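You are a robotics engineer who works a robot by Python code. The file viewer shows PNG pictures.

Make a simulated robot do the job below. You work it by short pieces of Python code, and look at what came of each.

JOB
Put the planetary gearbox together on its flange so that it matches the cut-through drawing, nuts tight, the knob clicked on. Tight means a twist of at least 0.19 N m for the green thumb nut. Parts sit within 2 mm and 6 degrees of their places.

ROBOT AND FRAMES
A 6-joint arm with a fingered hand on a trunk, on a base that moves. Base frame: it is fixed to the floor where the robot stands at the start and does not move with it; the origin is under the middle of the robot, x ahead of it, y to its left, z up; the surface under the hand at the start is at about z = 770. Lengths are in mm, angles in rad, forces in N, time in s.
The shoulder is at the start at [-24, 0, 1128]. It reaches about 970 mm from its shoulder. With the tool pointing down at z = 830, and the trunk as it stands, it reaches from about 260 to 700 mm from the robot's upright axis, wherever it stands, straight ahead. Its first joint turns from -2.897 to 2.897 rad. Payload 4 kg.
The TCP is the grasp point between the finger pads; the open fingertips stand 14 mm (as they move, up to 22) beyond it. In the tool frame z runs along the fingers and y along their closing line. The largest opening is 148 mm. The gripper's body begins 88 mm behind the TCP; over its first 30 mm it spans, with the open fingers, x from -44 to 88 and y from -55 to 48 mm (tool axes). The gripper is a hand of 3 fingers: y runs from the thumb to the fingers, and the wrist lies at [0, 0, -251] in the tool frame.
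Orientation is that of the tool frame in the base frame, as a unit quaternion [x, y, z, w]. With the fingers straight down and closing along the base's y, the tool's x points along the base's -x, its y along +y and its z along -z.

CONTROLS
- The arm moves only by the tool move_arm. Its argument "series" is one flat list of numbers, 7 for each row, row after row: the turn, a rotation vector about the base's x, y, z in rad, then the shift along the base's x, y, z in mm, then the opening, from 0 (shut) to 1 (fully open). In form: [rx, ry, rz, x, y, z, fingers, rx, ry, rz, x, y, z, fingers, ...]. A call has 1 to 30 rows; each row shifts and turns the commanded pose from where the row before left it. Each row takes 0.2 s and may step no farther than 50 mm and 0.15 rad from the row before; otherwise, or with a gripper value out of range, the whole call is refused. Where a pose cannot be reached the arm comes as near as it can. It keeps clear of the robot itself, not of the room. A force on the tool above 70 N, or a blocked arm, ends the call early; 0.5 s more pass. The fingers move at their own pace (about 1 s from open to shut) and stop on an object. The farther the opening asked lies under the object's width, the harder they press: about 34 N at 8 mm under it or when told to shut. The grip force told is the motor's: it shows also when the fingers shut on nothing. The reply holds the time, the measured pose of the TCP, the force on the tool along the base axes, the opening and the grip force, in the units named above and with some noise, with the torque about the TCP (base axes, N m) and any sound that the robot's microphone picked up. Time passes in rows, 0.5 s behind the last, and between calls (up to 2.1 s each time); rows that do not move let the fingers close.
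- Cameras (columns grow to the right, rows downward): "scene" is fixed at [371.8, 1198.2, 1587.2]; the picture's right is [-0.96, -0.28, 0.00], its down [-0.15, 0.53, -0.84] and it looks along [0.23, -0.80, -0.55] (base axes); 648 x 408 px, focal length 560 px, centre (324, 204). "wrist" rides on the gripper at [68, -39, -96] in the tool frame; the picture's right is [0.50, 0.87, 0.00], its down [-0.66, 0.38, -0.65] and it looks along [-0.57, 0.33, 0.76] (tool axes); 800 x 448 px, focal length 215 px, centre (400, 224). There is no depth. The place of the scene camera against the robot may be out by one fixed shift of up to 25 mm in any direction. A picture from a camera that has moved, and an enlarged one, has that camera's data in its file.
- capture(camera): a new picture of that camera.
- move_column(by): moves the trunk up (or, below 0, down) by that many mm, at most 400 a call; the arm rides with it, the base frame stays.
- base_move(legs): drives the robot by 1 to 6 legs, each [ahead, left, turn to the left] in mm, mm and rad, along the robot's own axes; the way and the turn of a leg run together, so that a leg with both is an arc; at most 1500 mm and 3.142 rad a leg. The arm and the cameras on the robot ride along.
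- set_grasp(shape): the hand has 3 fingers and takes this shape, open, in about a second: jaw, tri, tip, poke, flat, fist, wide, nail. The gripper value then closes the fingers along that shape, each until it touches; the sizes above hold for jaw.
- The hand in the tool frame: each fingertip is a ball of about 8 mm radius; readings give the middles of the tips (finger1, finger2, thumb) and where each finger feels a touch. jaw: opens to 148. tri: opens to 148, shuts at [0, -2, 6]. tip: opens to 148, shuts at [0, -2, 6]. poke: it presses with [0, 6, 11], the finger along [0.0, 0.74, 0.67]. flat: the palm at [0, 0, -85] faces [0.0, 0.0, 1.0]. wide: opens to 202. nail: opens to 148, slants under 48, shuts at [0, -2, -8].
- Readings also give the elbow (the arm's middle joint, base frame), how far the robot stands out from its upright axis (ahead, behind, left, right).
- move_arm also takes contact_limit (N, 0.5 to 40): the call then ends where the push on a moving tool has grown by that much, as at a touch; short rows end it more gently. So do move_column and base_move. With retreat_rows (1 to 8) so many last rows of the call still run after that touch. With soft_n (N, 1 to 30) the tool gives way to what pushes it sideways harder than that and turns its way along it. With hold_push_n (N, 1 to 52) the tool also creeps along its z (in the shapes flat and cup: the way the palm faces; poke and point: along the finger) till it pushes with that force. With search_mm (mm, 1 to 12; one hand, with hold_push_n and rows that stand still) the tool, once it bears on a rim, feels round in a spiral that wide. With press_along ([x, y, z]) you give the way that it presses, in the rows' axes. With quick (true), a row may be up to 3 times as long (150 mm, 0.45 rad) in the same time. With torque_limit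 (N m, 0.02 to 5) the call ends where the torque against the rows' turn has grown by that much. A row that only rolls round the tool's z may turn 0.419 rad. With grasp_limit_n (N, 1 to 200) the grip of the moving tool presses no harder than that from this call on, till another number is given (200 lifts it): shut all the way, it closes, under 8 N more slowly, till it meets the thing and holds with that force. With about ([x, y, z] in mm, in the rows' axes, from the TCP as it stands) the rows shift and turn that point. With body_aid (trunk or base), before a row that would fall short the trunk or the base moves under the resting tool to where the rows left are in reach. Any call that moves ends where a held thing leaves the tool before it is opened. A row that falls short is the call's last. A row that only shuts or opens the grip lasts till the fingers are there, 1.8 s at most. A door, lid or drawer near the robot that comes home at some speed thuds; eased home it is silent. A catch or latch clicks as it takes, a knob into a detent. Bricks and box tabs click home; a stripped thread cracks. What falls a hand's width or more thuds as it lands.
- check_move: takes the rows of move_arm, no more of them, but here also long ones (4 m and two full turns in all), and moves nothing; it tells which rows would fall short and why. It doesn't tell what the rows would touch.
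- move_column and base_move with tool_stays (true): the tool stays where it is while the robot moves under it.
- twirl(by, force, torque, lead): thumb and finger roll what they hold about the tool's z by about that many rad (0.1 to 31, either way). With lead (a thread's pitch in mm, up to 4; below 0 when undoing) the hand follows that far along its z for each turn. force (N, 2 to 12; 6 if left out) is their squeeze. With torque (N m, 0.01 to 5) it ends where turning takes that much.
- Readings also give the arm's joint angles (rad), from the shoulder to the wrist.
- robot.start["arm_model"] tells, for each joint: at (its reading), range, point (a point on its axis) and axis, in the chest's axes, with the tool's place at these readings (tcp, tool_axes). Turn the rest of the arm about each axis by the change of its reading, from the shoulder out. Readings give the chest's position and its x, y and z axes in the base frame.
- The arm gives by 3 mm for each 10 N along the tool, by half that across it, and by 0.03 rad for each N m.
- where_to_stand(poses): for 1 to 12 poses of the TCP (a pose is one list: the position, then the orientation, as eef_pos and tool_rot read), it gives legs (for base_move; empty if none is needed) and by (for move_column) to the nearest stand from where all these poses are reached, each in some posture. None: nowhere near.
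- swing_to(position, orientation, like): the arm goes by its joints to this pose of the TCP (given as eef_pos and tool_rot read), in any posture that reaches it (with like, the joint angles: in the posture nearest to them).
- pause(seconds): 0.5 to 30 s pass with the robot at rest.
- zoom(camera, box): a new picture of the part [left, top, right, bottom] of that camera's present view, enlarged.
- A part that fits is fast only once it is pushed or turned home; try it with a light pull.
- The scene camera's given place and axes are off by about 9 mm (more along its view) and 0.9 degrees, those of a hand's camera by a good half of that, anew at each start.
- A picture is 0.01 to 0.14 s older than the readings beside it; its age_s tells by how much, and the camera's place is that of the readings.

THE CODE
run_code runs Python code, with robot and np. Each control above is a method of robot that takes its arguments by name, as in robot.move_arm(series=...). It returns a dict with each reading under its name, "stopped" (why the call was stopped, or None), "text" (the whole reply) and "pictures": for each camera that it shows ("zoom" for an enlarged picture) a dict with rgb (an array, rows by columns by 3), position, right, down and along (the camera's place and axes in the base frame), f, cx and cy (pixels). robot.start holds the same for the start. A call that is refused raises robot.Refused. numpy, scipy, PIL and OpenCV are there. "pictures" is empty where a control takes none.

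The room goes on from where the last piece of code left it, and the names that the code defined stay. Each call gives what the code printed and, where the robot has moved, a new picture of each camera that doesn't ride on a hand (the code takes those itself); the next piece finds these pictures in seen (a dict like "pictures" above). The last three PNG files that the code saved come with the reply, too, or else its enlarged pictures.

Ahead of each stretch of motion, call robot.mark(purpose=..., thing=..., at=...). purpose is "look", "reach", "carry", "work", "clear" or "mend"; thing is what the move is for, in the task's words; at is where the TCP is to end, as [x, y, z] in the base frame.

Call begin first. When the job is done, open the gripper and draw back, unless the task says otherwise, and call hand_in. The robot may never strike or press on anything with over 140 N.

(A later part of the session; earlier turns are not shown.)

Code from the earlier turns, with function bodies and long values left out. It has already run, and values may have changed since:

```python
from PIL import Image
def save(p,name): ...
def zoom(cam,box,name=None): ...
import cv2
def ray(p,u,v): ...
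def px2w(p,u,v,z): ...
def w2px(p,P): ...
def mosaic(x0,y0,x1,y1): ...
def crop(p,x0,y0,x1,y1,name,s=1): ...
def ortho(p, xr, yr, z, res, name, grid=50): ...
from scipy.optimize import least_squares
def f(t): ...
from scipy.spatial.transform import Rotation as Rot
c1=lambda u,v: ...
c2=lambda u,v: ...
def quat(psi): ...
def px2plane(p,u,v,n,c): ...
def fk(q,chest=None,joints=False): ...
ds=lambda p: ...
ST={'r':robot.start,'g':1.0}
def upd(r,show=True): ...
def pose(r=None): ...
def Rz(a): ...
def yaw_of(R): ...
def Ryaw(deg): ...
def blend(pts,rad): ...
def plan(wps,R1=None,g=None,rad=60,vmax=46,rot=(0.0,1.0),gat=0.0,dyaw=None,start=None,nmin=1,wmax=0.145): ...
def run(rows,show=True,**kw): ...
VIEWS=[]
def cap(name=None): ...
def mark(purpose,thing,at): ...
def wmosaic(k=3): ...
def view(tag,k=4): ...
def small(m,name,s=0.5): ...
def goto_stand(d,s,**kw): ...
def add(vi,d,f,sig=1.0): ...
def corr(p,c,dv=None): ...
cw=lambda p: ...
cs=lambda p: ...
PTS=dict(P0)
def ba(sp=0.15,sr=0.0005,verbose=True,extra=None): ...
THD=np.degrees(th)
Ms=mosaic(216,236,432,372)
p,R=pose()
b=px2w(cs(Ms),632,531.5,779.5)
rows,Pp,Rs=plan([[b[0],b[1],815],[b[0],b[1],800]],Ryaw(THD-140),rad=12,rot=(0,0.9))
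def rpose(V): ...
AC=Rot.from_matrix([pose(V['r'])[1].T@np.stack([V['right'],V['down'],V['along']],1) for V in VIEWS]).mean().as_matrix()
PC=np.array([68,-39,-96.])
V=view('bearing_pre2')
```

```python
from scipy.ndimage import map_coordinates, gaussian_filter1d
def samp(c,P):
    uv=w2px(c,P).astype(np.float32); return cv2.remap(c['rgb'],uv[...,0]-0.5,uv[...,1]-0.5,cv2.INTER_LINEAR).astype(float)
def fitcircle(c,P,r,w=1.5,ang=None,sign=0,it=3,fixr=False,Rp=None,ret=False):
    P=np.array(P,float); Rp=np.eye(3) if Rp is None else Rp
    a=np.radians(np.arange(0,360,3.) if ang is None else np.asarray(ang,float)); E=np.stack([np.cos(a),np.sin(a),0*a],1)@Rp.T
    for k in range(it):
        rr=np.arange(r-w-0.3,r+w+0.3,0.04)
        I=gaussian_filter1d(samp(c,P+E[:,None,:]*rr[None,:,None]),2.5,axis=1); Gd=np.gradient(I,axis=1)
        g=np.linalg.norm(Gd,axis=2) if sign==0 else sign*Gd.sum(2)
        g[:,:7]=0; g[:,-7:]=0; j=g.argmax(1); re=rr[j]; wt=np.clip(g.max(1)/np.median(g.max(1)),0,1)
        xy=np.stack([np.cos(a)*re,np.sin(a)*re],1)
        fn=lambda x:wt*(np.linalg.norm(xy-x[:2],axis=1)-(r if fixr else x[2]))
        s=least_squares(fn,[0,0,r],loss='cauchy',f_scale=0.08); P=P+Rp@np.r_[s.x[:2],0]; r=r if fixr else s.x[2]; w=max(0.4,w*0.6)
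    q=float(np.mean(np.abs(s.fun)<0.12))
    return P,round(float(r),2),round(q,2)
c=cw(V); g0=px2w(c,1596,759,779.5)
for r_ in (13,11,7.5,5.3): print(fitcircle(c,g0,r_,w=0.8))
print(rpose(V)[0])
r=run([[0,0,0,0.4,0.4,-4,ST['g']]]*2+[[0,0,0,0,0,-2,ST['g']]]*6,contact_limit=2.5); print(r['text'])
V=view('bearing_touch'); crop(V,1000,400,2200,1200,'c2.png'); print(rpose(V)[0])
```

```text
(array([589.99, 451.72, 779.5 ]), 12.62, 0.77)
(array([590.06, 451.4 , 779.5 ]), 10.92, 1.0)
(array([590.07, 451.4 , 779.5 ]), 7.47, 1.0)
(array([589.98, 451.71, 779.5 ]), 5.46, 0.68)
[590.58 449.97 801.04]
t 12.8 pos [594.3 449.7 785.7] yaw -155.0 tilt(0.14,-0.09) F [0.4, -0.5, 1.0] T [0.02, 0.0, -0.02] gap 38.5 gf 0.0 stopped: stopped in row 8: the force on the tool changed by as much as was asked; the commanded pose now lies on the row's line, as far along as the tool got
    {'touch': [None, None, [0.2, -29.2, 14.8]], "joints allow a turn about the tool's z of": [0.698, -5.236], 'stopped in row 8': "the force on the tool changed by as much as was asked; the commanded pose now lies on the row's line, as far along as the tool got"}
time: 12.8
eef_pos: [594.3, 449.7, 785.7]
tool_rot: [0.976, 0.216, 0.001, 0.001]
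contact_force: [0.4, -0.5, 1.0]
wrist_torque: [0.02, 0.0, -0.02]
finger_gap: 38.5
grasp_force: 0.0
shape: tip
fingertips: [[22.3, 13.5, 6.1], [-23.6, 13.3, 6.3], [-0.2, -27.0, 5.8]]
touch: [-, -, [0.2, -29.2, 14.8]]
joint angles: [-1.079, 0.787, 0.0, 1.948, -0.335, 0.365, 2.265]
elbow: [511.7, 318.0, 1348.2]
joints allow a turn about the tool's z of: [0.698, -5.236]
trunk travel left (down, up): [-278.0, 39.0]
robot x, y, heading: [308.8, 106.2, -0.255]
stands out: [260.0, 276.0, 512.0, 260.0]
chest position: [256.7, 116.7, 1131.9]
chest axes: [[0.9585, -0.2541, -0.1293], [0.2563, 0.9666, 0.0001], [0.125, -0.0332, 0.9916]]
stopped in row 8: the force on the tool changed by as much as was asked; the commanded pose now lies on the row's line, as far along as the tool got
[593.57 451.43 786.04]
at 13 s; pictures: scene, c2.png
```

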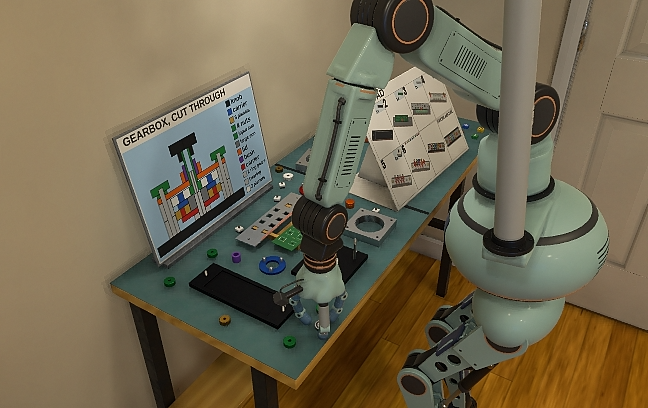

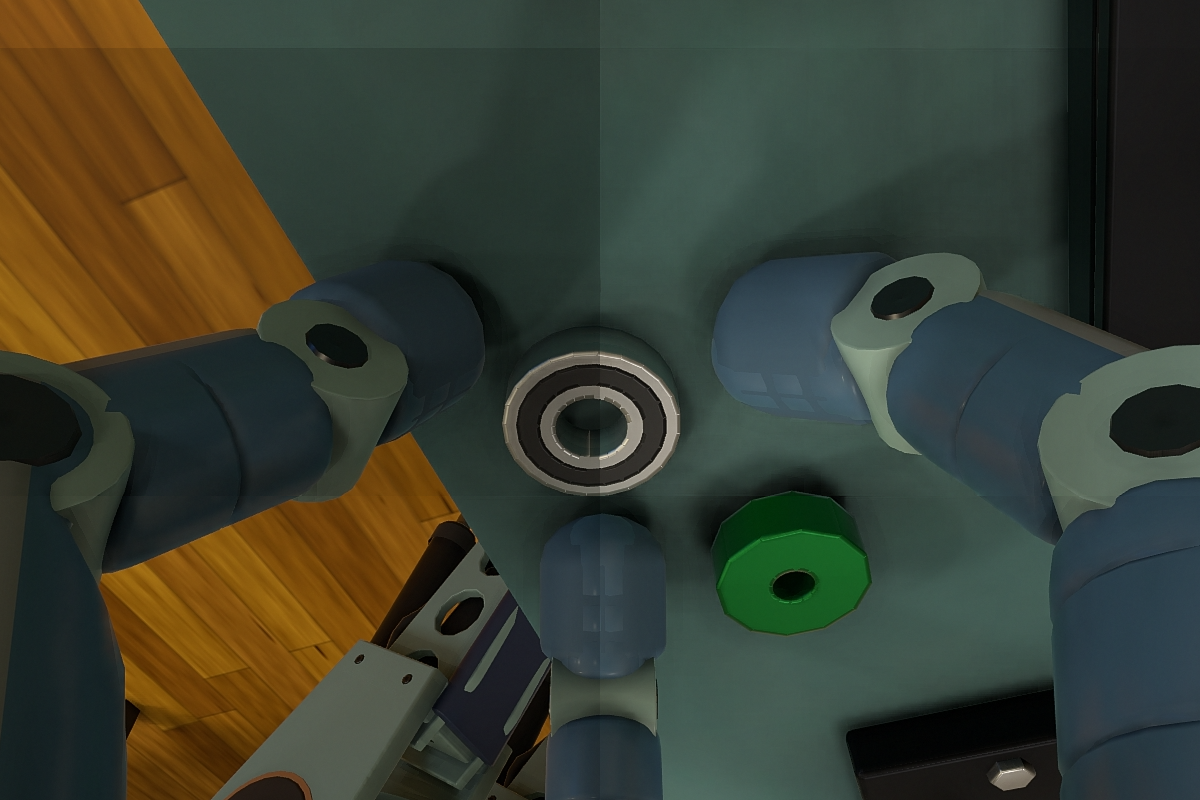

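```python
c=cw(V); g0=px2w(c,1592,826,779.5)
for r_ in (11,7.5): print(fitcircle(c,g0,r_,w=0.8))
bc=fitcircle(c,g0,11,w=0.8)[0]; pc=rpose(V)[0]; d=bc-pc; print(d)
r=run([[0,0,0,d[0]*0.85,d[1]*0.85,0.6,ST['g']],[0,0,0,0,0,0,0.0]],grasp_limit_n=12); print(r['text'])
V=view('bearing_grip'); crop(V,1000,400,2200,1200,'c2.png'); print(rpose(V)[0])
```

```text
(array([591.09, 451.43, 779.5 ]), 10.97, 0.99)
(array([591.1 , 451.44, 779.5 ]), 7.5, 1.0)
[-2.49  0.   -6.54]
t 14.5 pos [590.  450.  788.6] yaw -155.5 tilt(0.25,-0.06) F [0.1, -1.5, 4.0] T [-0.04, 0.02, 0.01] gap 20.0 gf 7.2 stopped: None
    {'touch': [[12.5, 5.2, 11.8], [-9.8, 7.4, 11.3], [-0.9, -11.7, 10.9]], "joints allow a turn about the tool's z of": [0.698, -5.236]}
time: 14.5
eef_pos: [590.0, 450.0, 788.6]
tool_rot: [0.977, 0.212, 0.002, 0.001]
contact_force: [0.1, -1.5, 4.0]
wrist_torque: [-0.04, 0.02, 0.01]
finger_gap: 20.0
grasp_force: 7.2
shape: tip
fingertips: [[12.8, 6.6, 3.9], [-13.3, 6.7, 4.2], [0.3, -12.5, 4.4]]
touch: [[12.5, 5.2, 11.8], [-9.8, 7.4, 11.3], [-0.9, -11.7, 10.9]]
joint angles: [-1.084, 0.778, 0.0, 1.955, -0.339, 0.365, 2.283]
elbow: [511.5, 315.2, 1349.5]
joints allow a turn about the tool's z of: [0.698, -5.236]
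trunk travel left (down, up): [-278.0, 39.0]
robot x, y, heading: [308.8, 106.2, -0.255]
stands out: [260.0, 276.0, 511.0, 260.0]
chest position: [256.7, 116.4, 1132.0]
chest axes: [[0.9585, -0.2541, -0.1293], [0.2563, 0.9666, 0.0003], [0.1249, -0.0334, 0.9916]]
[589.35 451.67 787.83]
at 14 s; pictures: scene, c2.png
```

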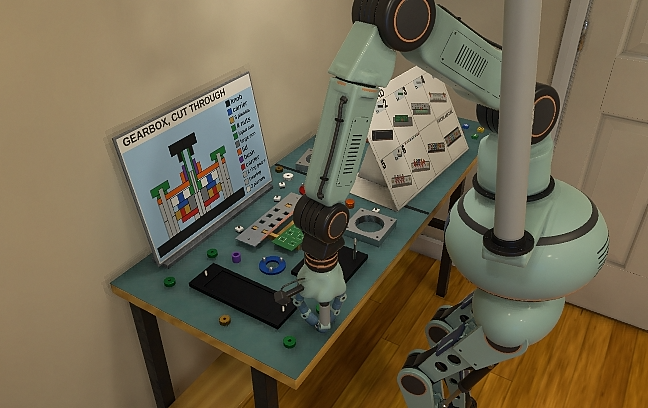

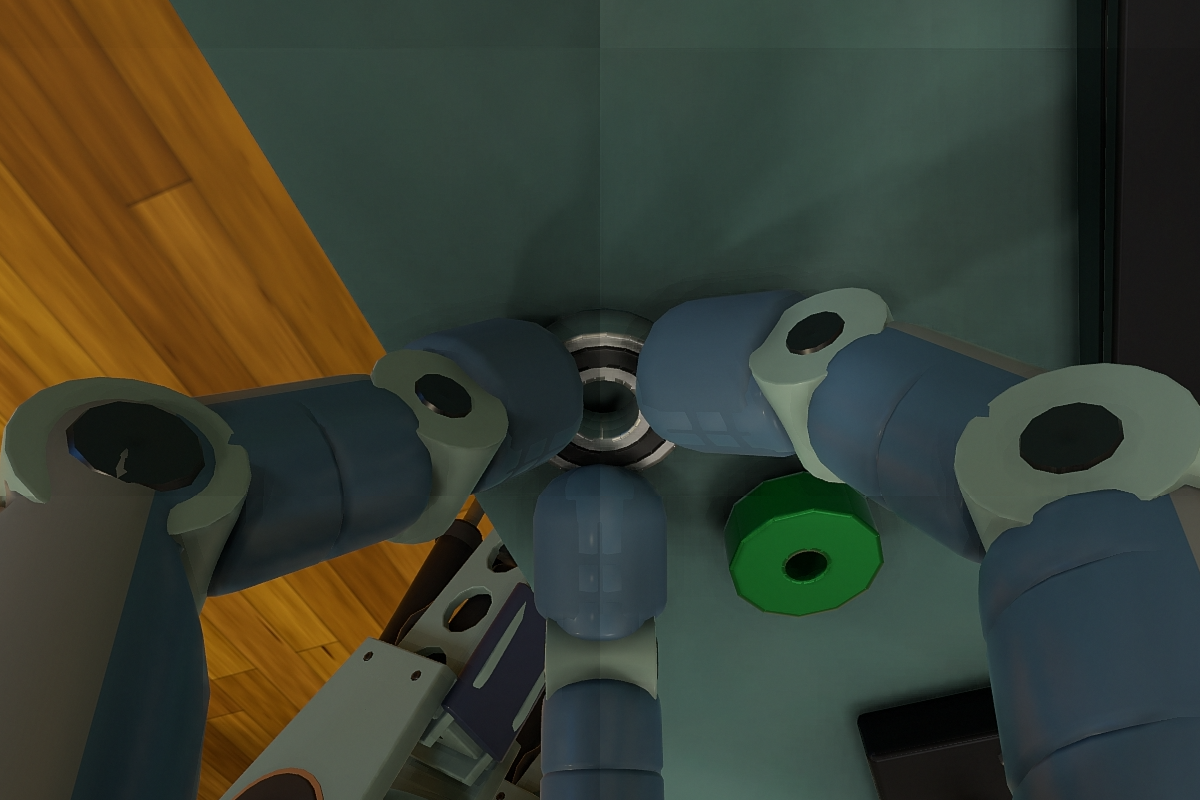

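```python
mark('mend','bearing',[591,451,820])
run([[0,0,0,0,0,0.5,0.27],[0,0,0,0,0,2,0.27],[0,0,0,0,0,8,0.27],[0,0,0,0,0,14,0.27],[0,0,0,0,0,7,0.27]])
upd(robot.set_grasp(shape='nail')); ST['g']=1.0; print(ST['r']['text'])
V=view('nail_open'); small(V,'c1.png')
run([[0,0,0,0,0,0,0.25],[0,0,0,0,0,-5,0.25],[0,0,0,0,0,-8,0.25],[0,0,0,0,0,-5,0.25]]); print(ST['r']['text'])
V=view('nail_pre'); crop(V,1000,400,2200,1200,'c2.png'); print(rpose(V)[0])
q=zoom('scene',[270,280,378,348],'z1.png')
```

```text
t 16.9 pos [590.4 450.9 817.1] yaw -155.5 tilt(0.25,-0.06) F [-0.5, 0.8, -0.8] T [-0.03, -0.02, 0.0] gap 39.6 gf 0.0 stopped: None
    {"joints allow a turn about the tool's z of": [0.698, -5.236]}
t 17.8 pos [590.5 451.  816.7] yaw -155.5 tilt(0.25,-0.06) F [0.2, 0.8, 0.2] T [-0.02, 0.03, -0.02] gap 139.2 gf 0.0 stopped: None
time: 17.8
eef_pos: [590.5, 451.0, 816.7]
tool_rot: [0.977, 0.212, 0.002, 0.001]
contact_force: [0.2, 0.8, 0.2]
wrist_torque: [-0.02, 0.03, -0.02]
finger_gap: 139.2
grasp_force: 0.0
shape: nail
fingertips: [[70.7, 39.7, 5.9], [-69.5, 41.0, 5.5], [0.4, -81.6, 5.8]]
joint angles: [-1.091, 0.71, 0.0, 1.97, -0.298, 0.417, 2.244]
elbow: [498.2, 304.9, 1370.0]
trunk travel left (down, up): [-278.0, 39.0]
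robot x, y, heading: [308.8, 106.2, -0.255]
stands out: [274.0, 276.0, 511.0, 260.0]
chest position: [256.7, 116.7, 1131.9]
chest axes: [[0.9585, -0.2541, -0.1294], [0.2562, 0.9666, 0.0], [0.125, -0.0332, 0.9916]]
t 21.3 pos [589.3 448.4 797.2] yaw -155.5 tilt(0.16,-0.20) F [0.6, -0.7, -0.6] T [-0.04, -0.03, 0.03] gap 37.3 gf 0.1 stopped: None
    {"joints allow a turn about the tool's z of": [0.698, -5.236]}
time: 21.3
eef_pos: [589.3, 448.4, 797.2]
tool_rot: [0.977, 0.212, 0.001, 0.002]
contact_force: [0.6, -0.7, -0.6]
wrist_torque: [-0.04, -0.03, 0.03]
finger_gap: 37.3
grasp_force: 0.1
shape: nail
fingertips: [[23.1, 12.7, -9.0], [-22.2, 12.3, -7.8], [-1.2, -27.1, -8.2]]
joint angles: [-1.087, 0.752, 0.0, 1.967, -0.325, 0.382, 2.271]
elbow: [507.7, 313.3, 1357.6]
joints allow a turn about the tool's z of: [0.698, -5.236]
trunk travel left (down, up): [-278.0, 39.0]
robot x, y, heading: [308.8, 106.2, -0.255]
stands out: [260.0, 276.0, 510.0, 260.0]
chest position: [256.7, 116.8, 1131.9]
chest axes: [[0.9585, -0.2541, -0.1294], [0.2562, 0.9666, 0.0], [0.125, -0.0331, 0.9916]]
[589.5  450.02 797.51]
at 21 s; pictures: scene, c1.png, c2.png, z1.png
```

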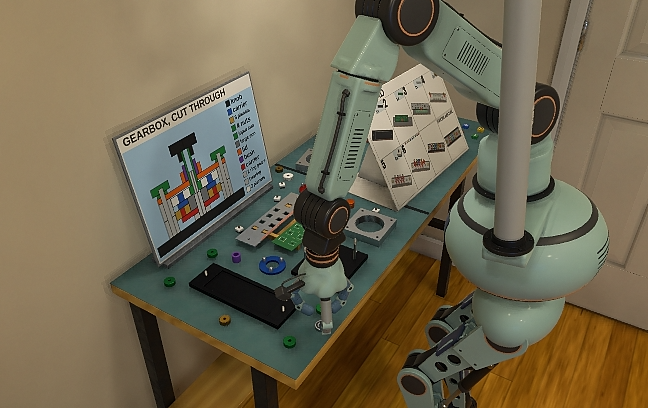

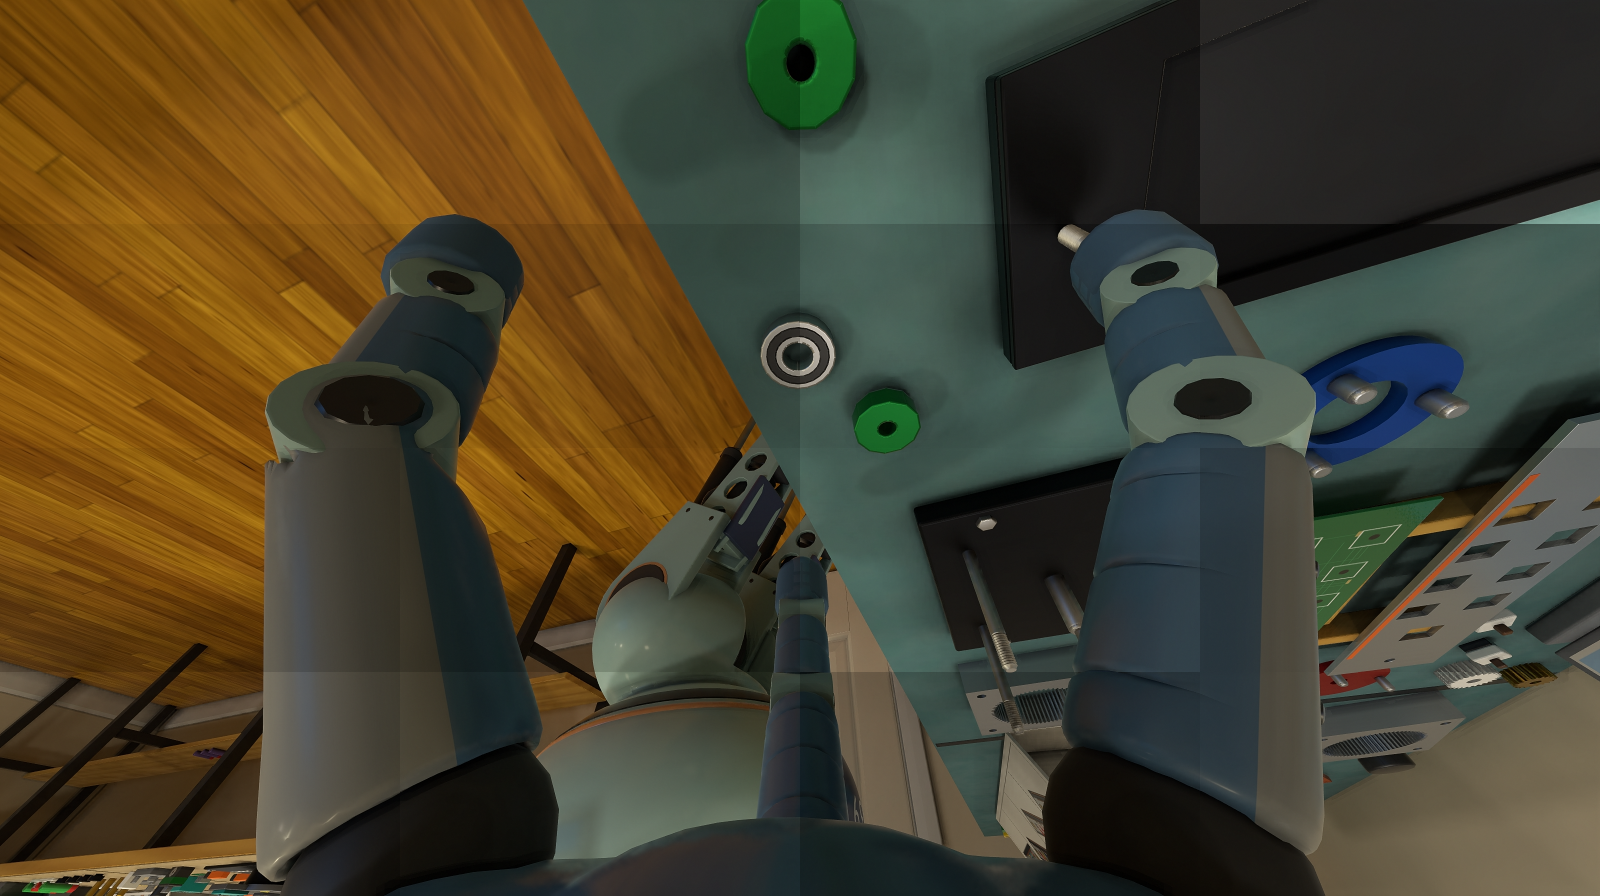

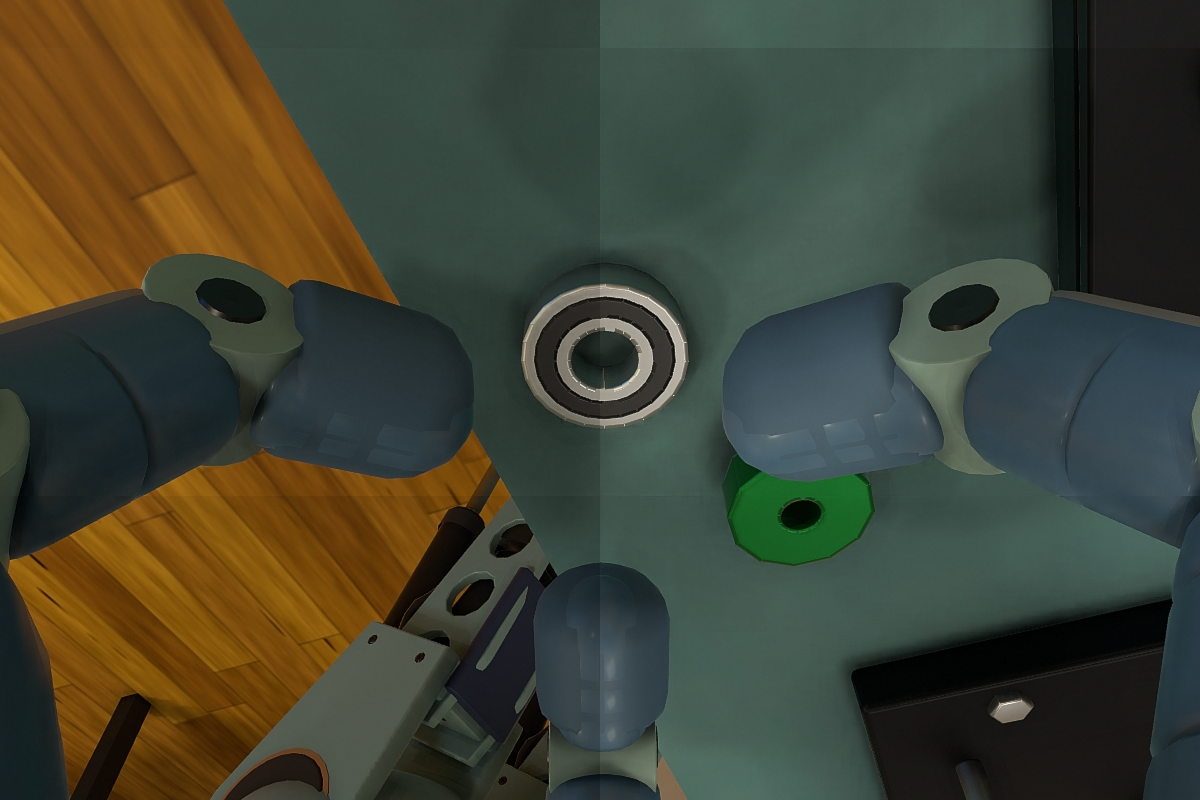

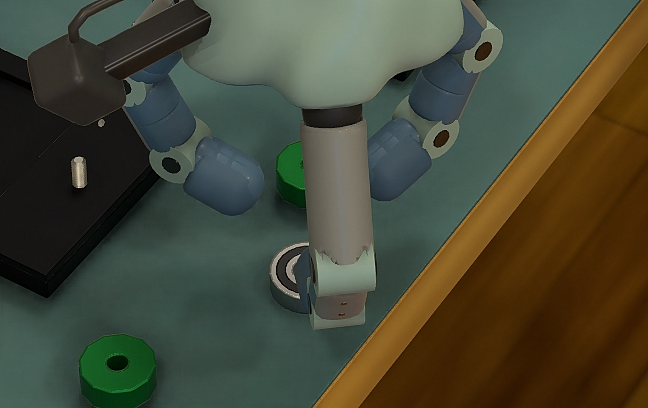

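```python
c=cw(V); g0=px2w(c,1604,759,779.5)
bc=fitcircle(c,g0,11,w=0.8)[0]; pc=rpose(V)[0]; d=bc-pc; print(bc,d)
mark('reach','bearing',[bc[0],bc[1],773])
g=ST['g']
r=run([[0,0,0,d[0]/2,d[1]/2,-5,g]]*2+[[0,0,0,0,0,-4,g]]*2+[[0,0,0,0,0,-2.5,g]]*5,contact_limit=2.5); print(r.get('touch'),r['fingertips'])
V=view('nail_touch'); crop(V,1000,400,2200,1200,'c2.png'); print(rpose(V)[0])
c=cw(V); bc=fitcircle(c,bc,11,w=1.5)[0]; print(bc,bc-rpose(V)[0])
q=zoom('scene',[270,280,378,348],'z1.png')
```

```text
[591.24 452.42 779.5 ] [  1.74   2.4  -18.01]
t 23.4 pos [591.  452.2 769.8] yaw -155.5 tilt(0.25,-0.06) F [0.0, 0.2, 1.2] T [0.0, 0.04, -0.02] gap 37.3 gf 0.1 stopped: None
    {'touch': [None, [-18.8, 9.1, -0.3], [-0.2, -27.0, -0.2]], "joints allow a turn about the tool's z of": [0.698, -5.236]}
[None, [-18.8, 9.1, -0.3], [-0.2, -27.0, -0.2]] [[23.1, 12.7, -9.0], [-22.2, 12.3, -7.8], [-1.2, -27.1, -8.2]]
[589.99 452.18 770.31]
[589.93 451.39 779.5 ] [-0.06 -0.79  9.19]
at 23 s; pictures: scene, c2.png, z1.png
```

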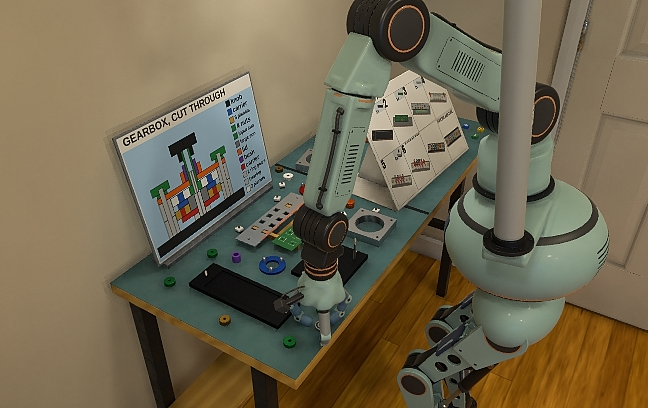

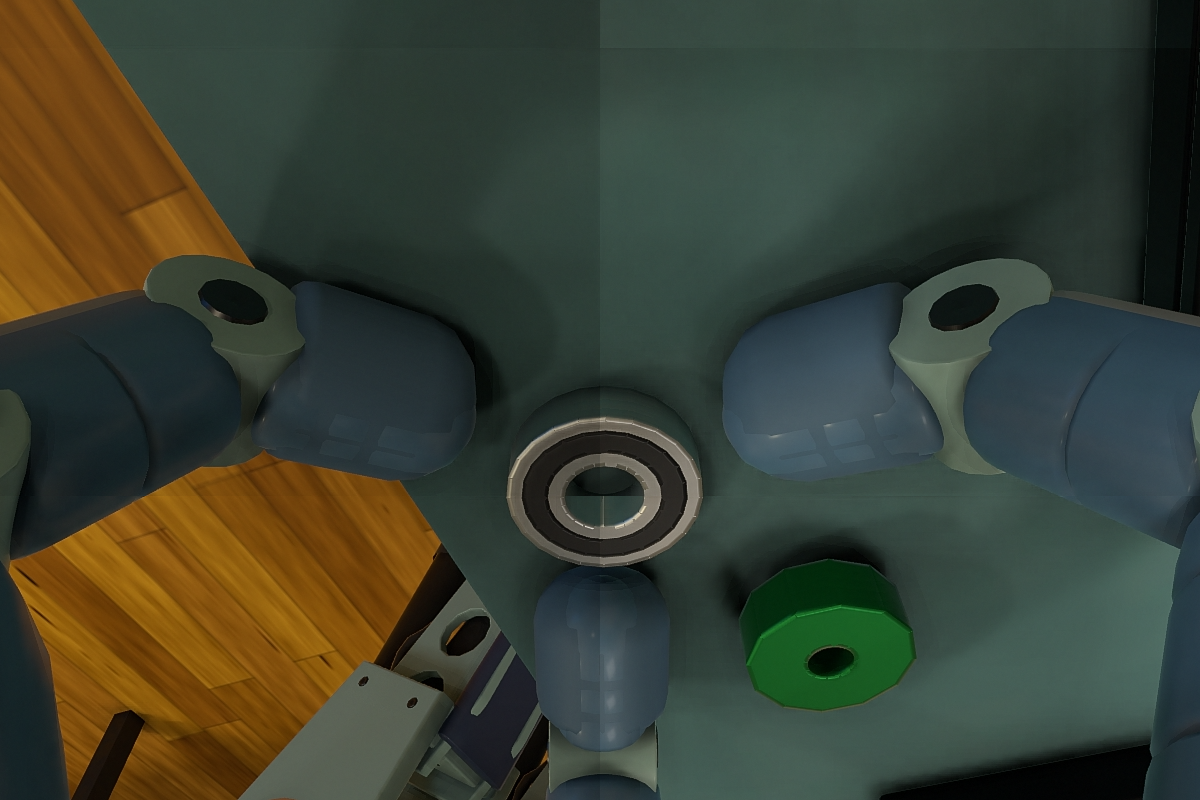

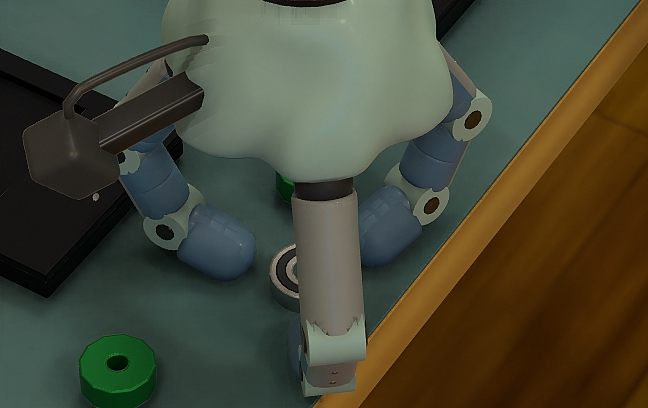

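```python
r=run([[0,0,0,0,0,0,0.0]],grasp_limit_n=5,hold_push_n=3); print(r['text'])
V=view('nail_grip'); crop(V,1000,400,2200,1200,'c2.png'); print(rpose(V)[0])
```

```text
t 24.6 pos [590.9 451.9 769.5] yaw -155.5 tilt(0.25,-0.06) F [-0.3, -0.3, 2.0] T [0.04, 0.0, -0.03] gap 23.2 gf 5.3 stopped: None
    {'touch': [[11.6, 7.5, -5.9], [-12.4, 6.9, -6.0], [-1.2, -15.7, -4.5]], "joints allow a turn about the tool's z of": [0.698, -5.236]}
time: 24.6
eef_pos: [590.9, 451.9, 769.5]
tool_rot: [0.977, 0.212, 0.002, 0.001]
contact_force: [-0.3, -0.3, 2.0]
wrist_torque: [0.04, 0.0, -0.03]
finger_gap: 23.2
grasp_force: 5.3
shape: nail
fingertips: [[16.0, 8.9, -7.9], [-15.1, 9.2, -8.1], [-1.1, -20.5, -8.9]]
touch: [[11.6, 7.5, -5.9], [-12.4, 6.9, -6.0], [-1.2, -15.7, -4.5]]
joint angles: [-1.08, 0.826, 0.0, 1.936, -0.363, 0.34, 2.306]
elbow: [516.9, 324.4, 1334.1]
joints allow a turn about the tool's z of: [0.698, -5.236]
trunk travel left (down, up): [-278.0, 39.0]
robot x, y, heading: [308.8, 106.2, -0.255]
stands out: [260.0, 276.0, 513.0, 260.0]
chest position: [256.7, 116.6, 1131.9]
chest axes: [[0.9585, -0.2541, -0.1294], [0.2563, 0.9666, 0.0001], [0.125, -0.0333, 0.9916]]
[589.79 451.83 770.04]
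at 25 s; pictures: scene, c2.png
```

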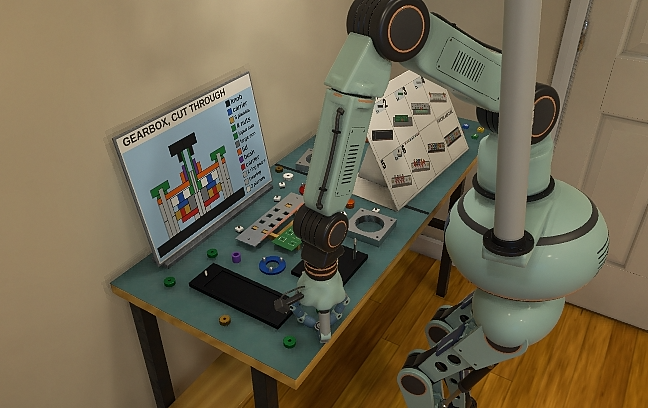

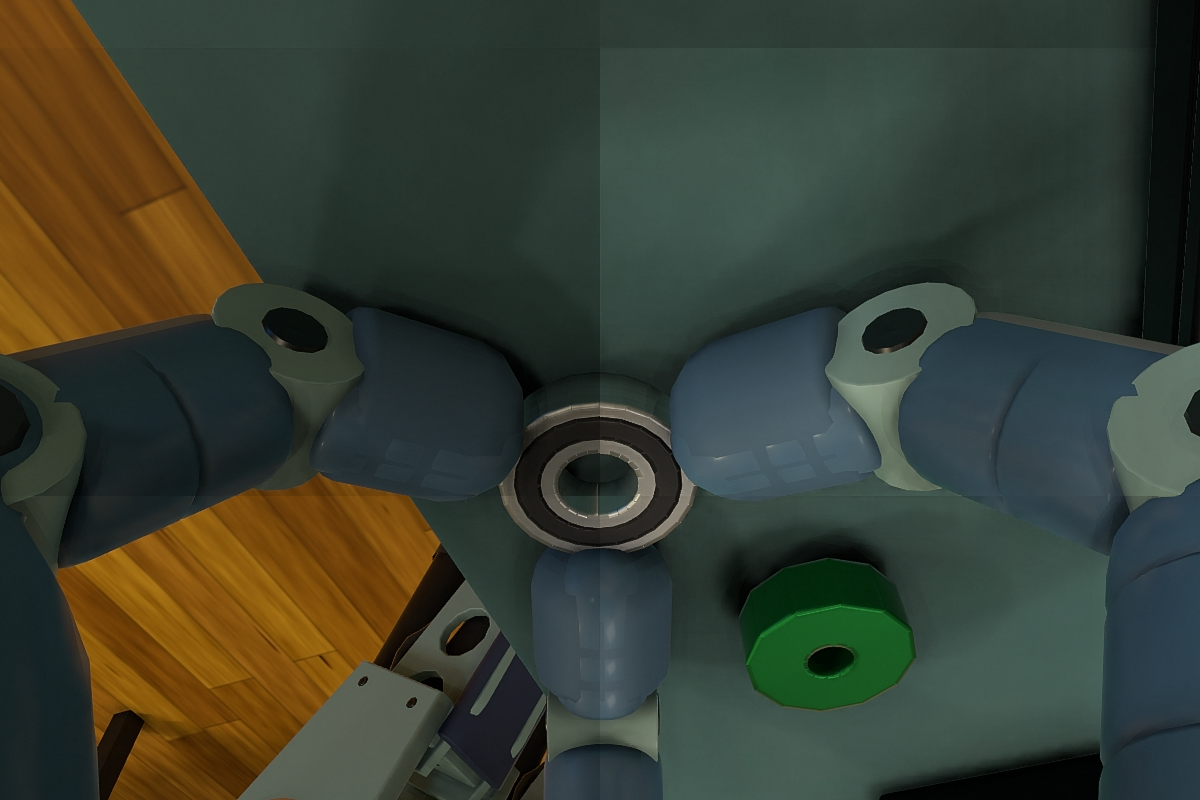

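```python
TZ=770.5
def extra(X,w):
    e=[(X[k][2]-TZ-h)/0.3 for k,h in (('gold1',10),('r1c',20.5),('r1d',20.5),('white1',10),('nutA',13),('nutB',13),('bearing',6.8))]
    return e
names=ba(sp=0.7,sr=0.0015,extra=extra)
for k in ('bearing','shaft','studFL','studBL','studFR','studBR','red','rp1','rp2','rp3'): print(k,PTS[k],ds(PTS[k]))
c=cw(V); bz=TZ+6.8; g0=px2w(c,1597,884,bz); print(fitcircle(c,g0,7.5,w=0.8), rpose(V)[0])
SH=PTS['shaft'].copy()
mark('carry','bearing',[SH[0],SH[1],812])
p,R=pose()
rows,Pp,Rs=plan([[p[0],p[1],868],[SH[0],SH[1],868],[SH[0],SH[1],846]],Ryaw(THD-150),rad=45,start=(p+[0,0,13],R),rot=(0.2,0.9))
r=run([[0,0,0,0,0,5,0],[0,0,0,0,0,8,0]]+rows.tolist()); print(r.get('touch'),r['fingertips'])
V=view('bearing_over'); crop(V,1000,400,2200,1200,'c2.png'); print(rpose(V)[0])
q=zoom('scene',[280,205,388,273],'z1.png')
```

```text
wrist [ 5.62 -2.96  5.9  -0.94  2.78  5.68  0.72] +- [1.61 2.49 2.66 1.81 1.04 1.61 2.24]
scene [-7.07 -3.7   0.03  8.67  1.78 -6.86 -0.41]
0 rms 0.24 [] [0.49 0.11 0.59 0.01 0.15 0.36]
1 rms 0.39 [] [ 1.07  0.18  0.06 -0.11 -0.23 -0.53]
2 rms 0.26 [] [-1.46  0.98 -0.02 -0.27 -0.43  0.06]
3 rms 0.24 [] [ 0.36 -0.44 -0.79  0.4   0.51  0.05]
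S rms 0.23 [] 
bearing [625.37 466.24 777.32] (46.5, 613.5)
shaft [625.63 266.61 836.41] (99.0, 420.9)
studFL [597.51 315.66 837.86] (59.0, 460.9)
studBL [674.38 294.62 837.94] (138.7, 460.7)
studFR [576.56 238.63 837.9 ] (58.9, 381.0)
studBR [653.6  217.5  837.83] (138.8, 380.8)
red [764.98 -22.13 777.  ] (308.9, 178.6)
rp1 [759.97   2.35 785.77] (297.7, 200.9)
rp2 [789.61 -31.32 784.83] (335.1, 176.2)
rp3 [746.37 -39.94 784.97] (295.6, 156.5)
(array([589.25, 453.15, 777.3 ]), 7.45, 1.0) [589.79 451.83 770.04]
t 27.2 pos [626.1 265.9 844.2] yaw -164.8 tilt(-0.08,-0.24) F [0.1, 0.5, -0.7] T [0.0, 0.01, 0.01] gap 22.2 gf 5.1 stopped: None
    {'touch': [[11.7, 6.5, -6.5], [-10.0, 6.6, -7.3], [0.3, -13.1, -6.6]], "joints allow a turn about the tool's z of": [1.047, -5.061]}
[[11.7, 6.5, -6.5], [-10.0, 6.6, -7.3], [0.3, -13.1, -6.6]] [[16.5, 8.2, -9.1], [-15.4, 9.1, -9.5], [-0.5, -18.7, -9.6]]
[625.15 266.02 844.96]
at 27 s; pictures: scene, c2.png, z1.png
```

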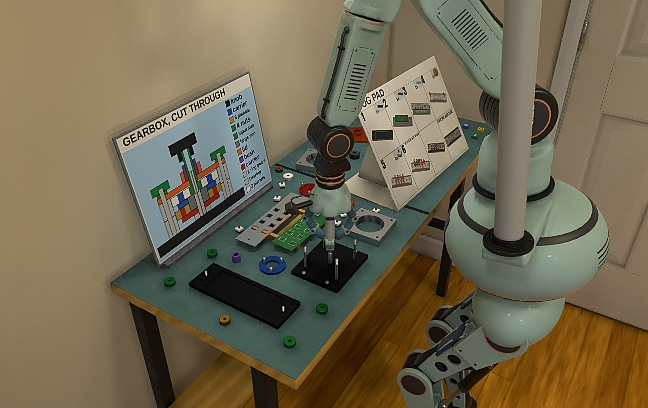

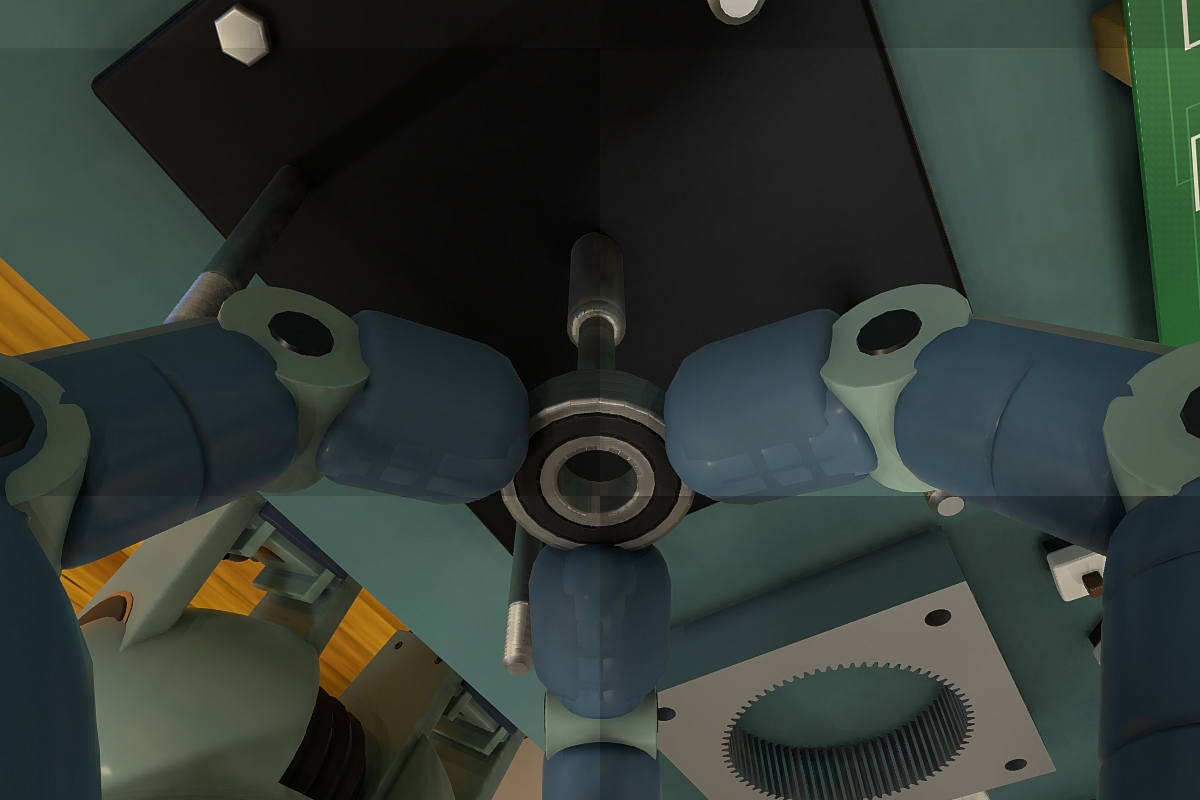

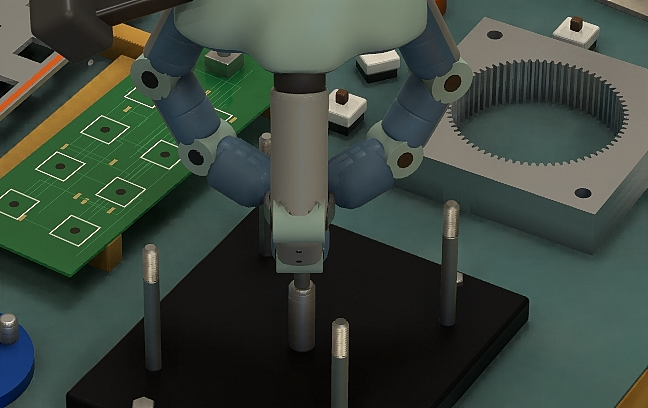

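```python
def wz(P,cal=True,k=6):
    base=cw(cap()); uv=w2px(base,P); W,H=800/k,448/k
    x0=float(np.clip(uv[0]-W/2,0,800-W)); y0=float(np.clip(uv[1]-H/2,0,448-H))
    return cw(zoom('wrist',[x0,y0,x0+W,y0+H]))
def draw(c,circles,name,box=None,s=2,lines=()):
    im=c['rgb']
    x0,y0,x1,y1=box or (0,0,im.shape[1],im.shape[0])
    im=cv2.resize(im[y0:y1,x0:x1],None,fx=s,fy=s,interpolation=cv2.INTER_CUBIC)
    im=(255*(im/255.)**0.7).astype(np.uint8)
    for P,r in circles:
        a=np.radians(np.arange(0,360,10)); uv=(w2px(c,np.array(P)+r*np.stack([np.cos(a),np.sin(a),0*a],1))-[x0,y0])*s
        for u in uv: cv2.circle(im,(int(u[0]*8-4),int(u[1]*8-4)),8,(255,0,255),-1,cv2.LINE_AA,3)
    Image.fromarray(im).save(name)
def fit3d(c,P,r,**kw):
    # circle of known radius: slide along the ray until the radius fits
    P=np.array(P,float)
    for i in range(2):
        Q,rr,q=fitcircle(c,P,r,**kw); P=c['position']+(Q-c['position'])*r/rr
    return P,q
FZ=TZ+12
c=cw(V); pc=rpose(V)[0]; bz=pc[2]+7.3
B=fitcircle(c,px2w(c,1598,880,bz),7.5,w=0.8); print(B)
sh=px2w(c,1597,725,FZ+28.2); print(sh)
draw(c,[(B[0],7.5),(B[0],13),([SH[0],SH[1],FZ+28.2],4),([SH[0],SH[1],FZ],5),([SH[0],SH[1],FZ+27.2],5)],'c1.png',box=(1480,600,1720,980),s=4)
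small(V,'c2.png')
```

```text
(array([625.15, 267.81, 852.26]), 7.51, 0.73)
[624.77 267.48 810.7 ]
at 27 s; pictures: c1.png, c2.png
```

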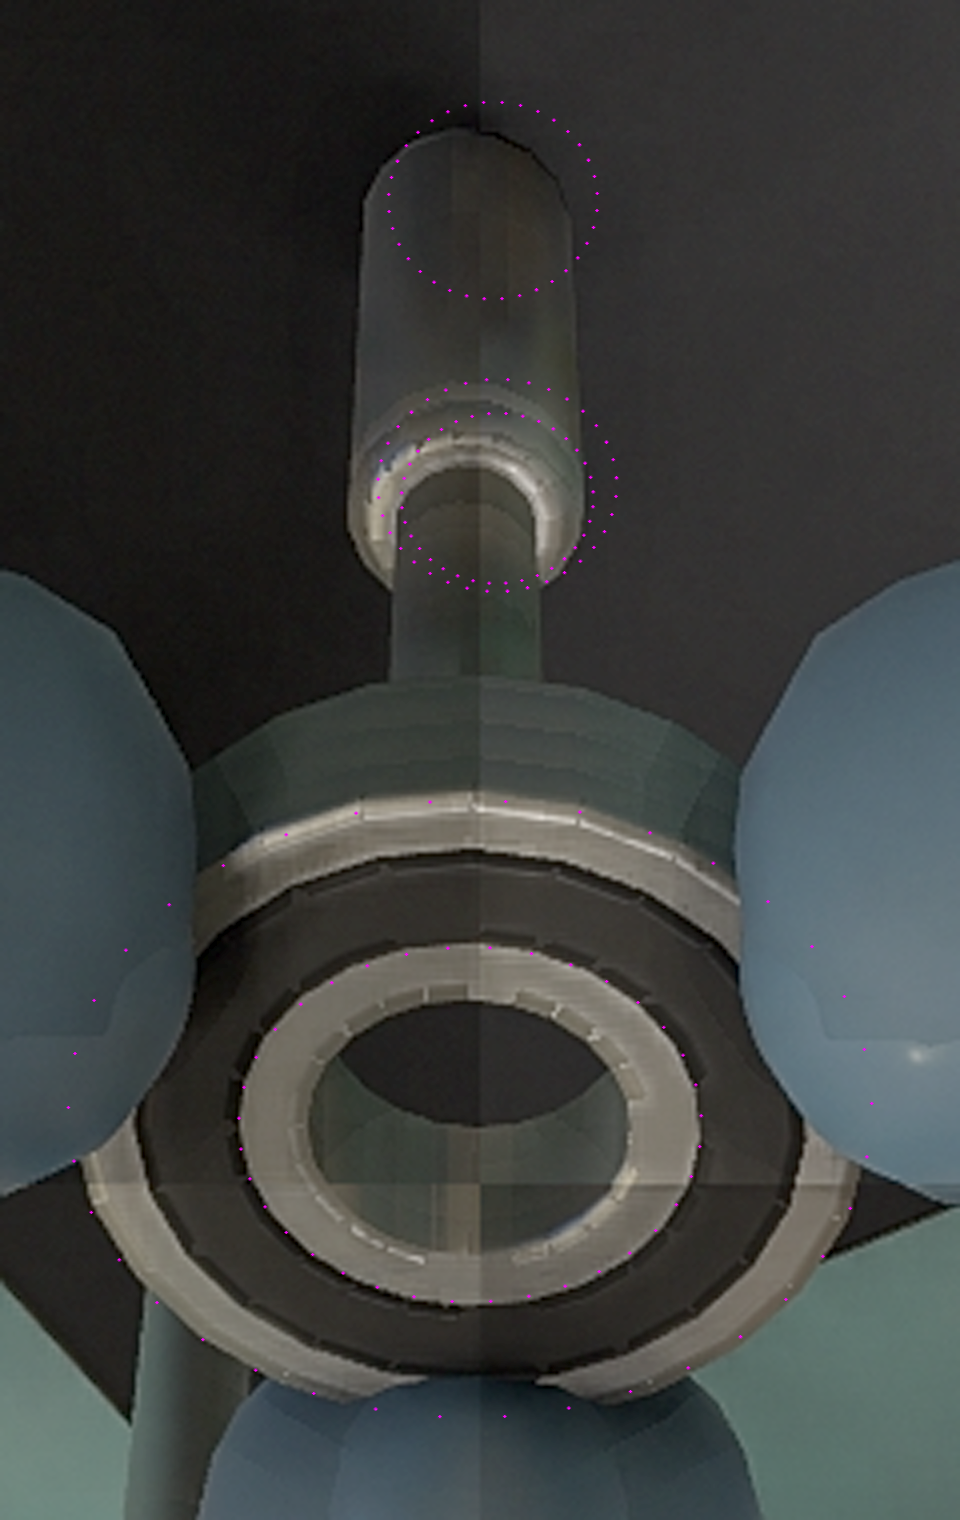

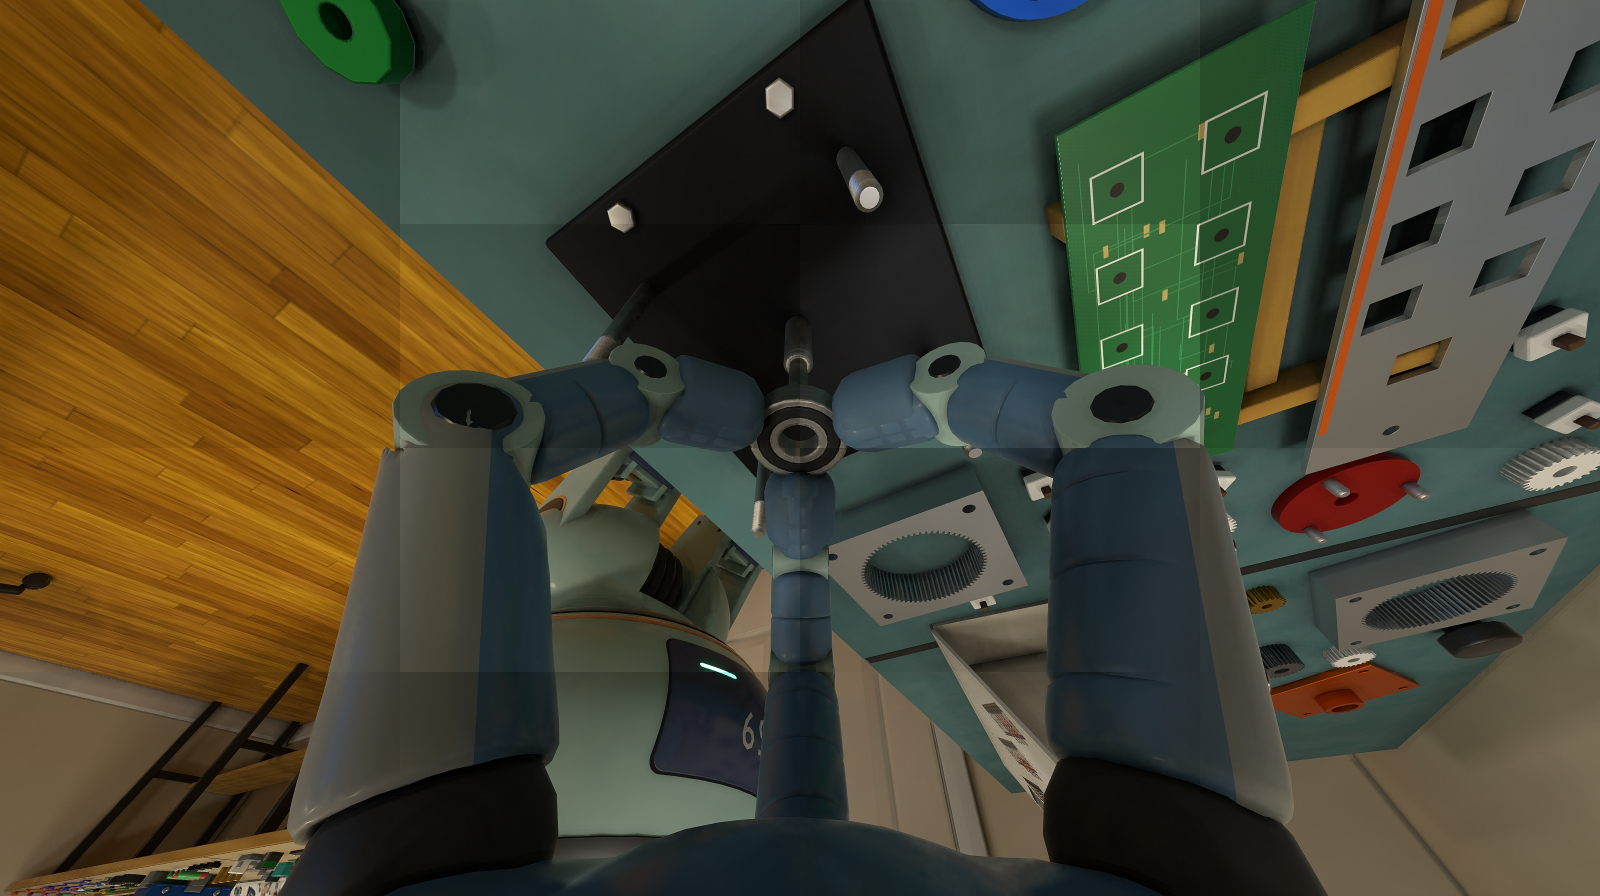

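```python
mark('carry','bearing',[625,266,783])
r=run([[0,0,0,0,0,-5,0]]*12+[[0,0,0,0,0,-3,0]]*2,contact_limit=3); print(r.get('touch'),r['fingertips'])
V=view('bearing_down'); crop(V,1000,400,2200,1200,'c2.png'); print(rpose(V)[0])
q=zoom('scene',[280,215,388,283],'z1.png')
```

```text
t 29.6 pos [626.5 267.5 808. ] yaw -164.7 tilt(-0.08,-0.24) F [0.0, 0.6, 0.1] T [-0.01, 0.0, 0.0] gap 22.7 gf 4.8 stopped: stopped in row 9: the force on the tool changed by as much as was asked; the commanded pose now lies on the row's line, as far along as the tool got
    {'touch': [[11.9, 6.4, -9.4], [-9.9, 5.9, -7.3], [0.1, -12.6, -9.1]], "joints allow a turn about the tool's z of": [0.873, -5.061], 'stopped in row 9': "the force on the tool changed by as much as was asked; the commanded pose now lies on the row's line, as far along as the tool got"}
[[11.9, 6.4, -9.4], [-9.9, 5.9, -7.3], [0.1, -12.6, -9.1]] [[16.5, 8.2, -9.1], [-16.0, 8.9, -8.9], [-0.5, -18.7, -9.6]]
[625.68 268.29 808.36]
at 30 s; pictures: scene, c2.png, z1.png
```

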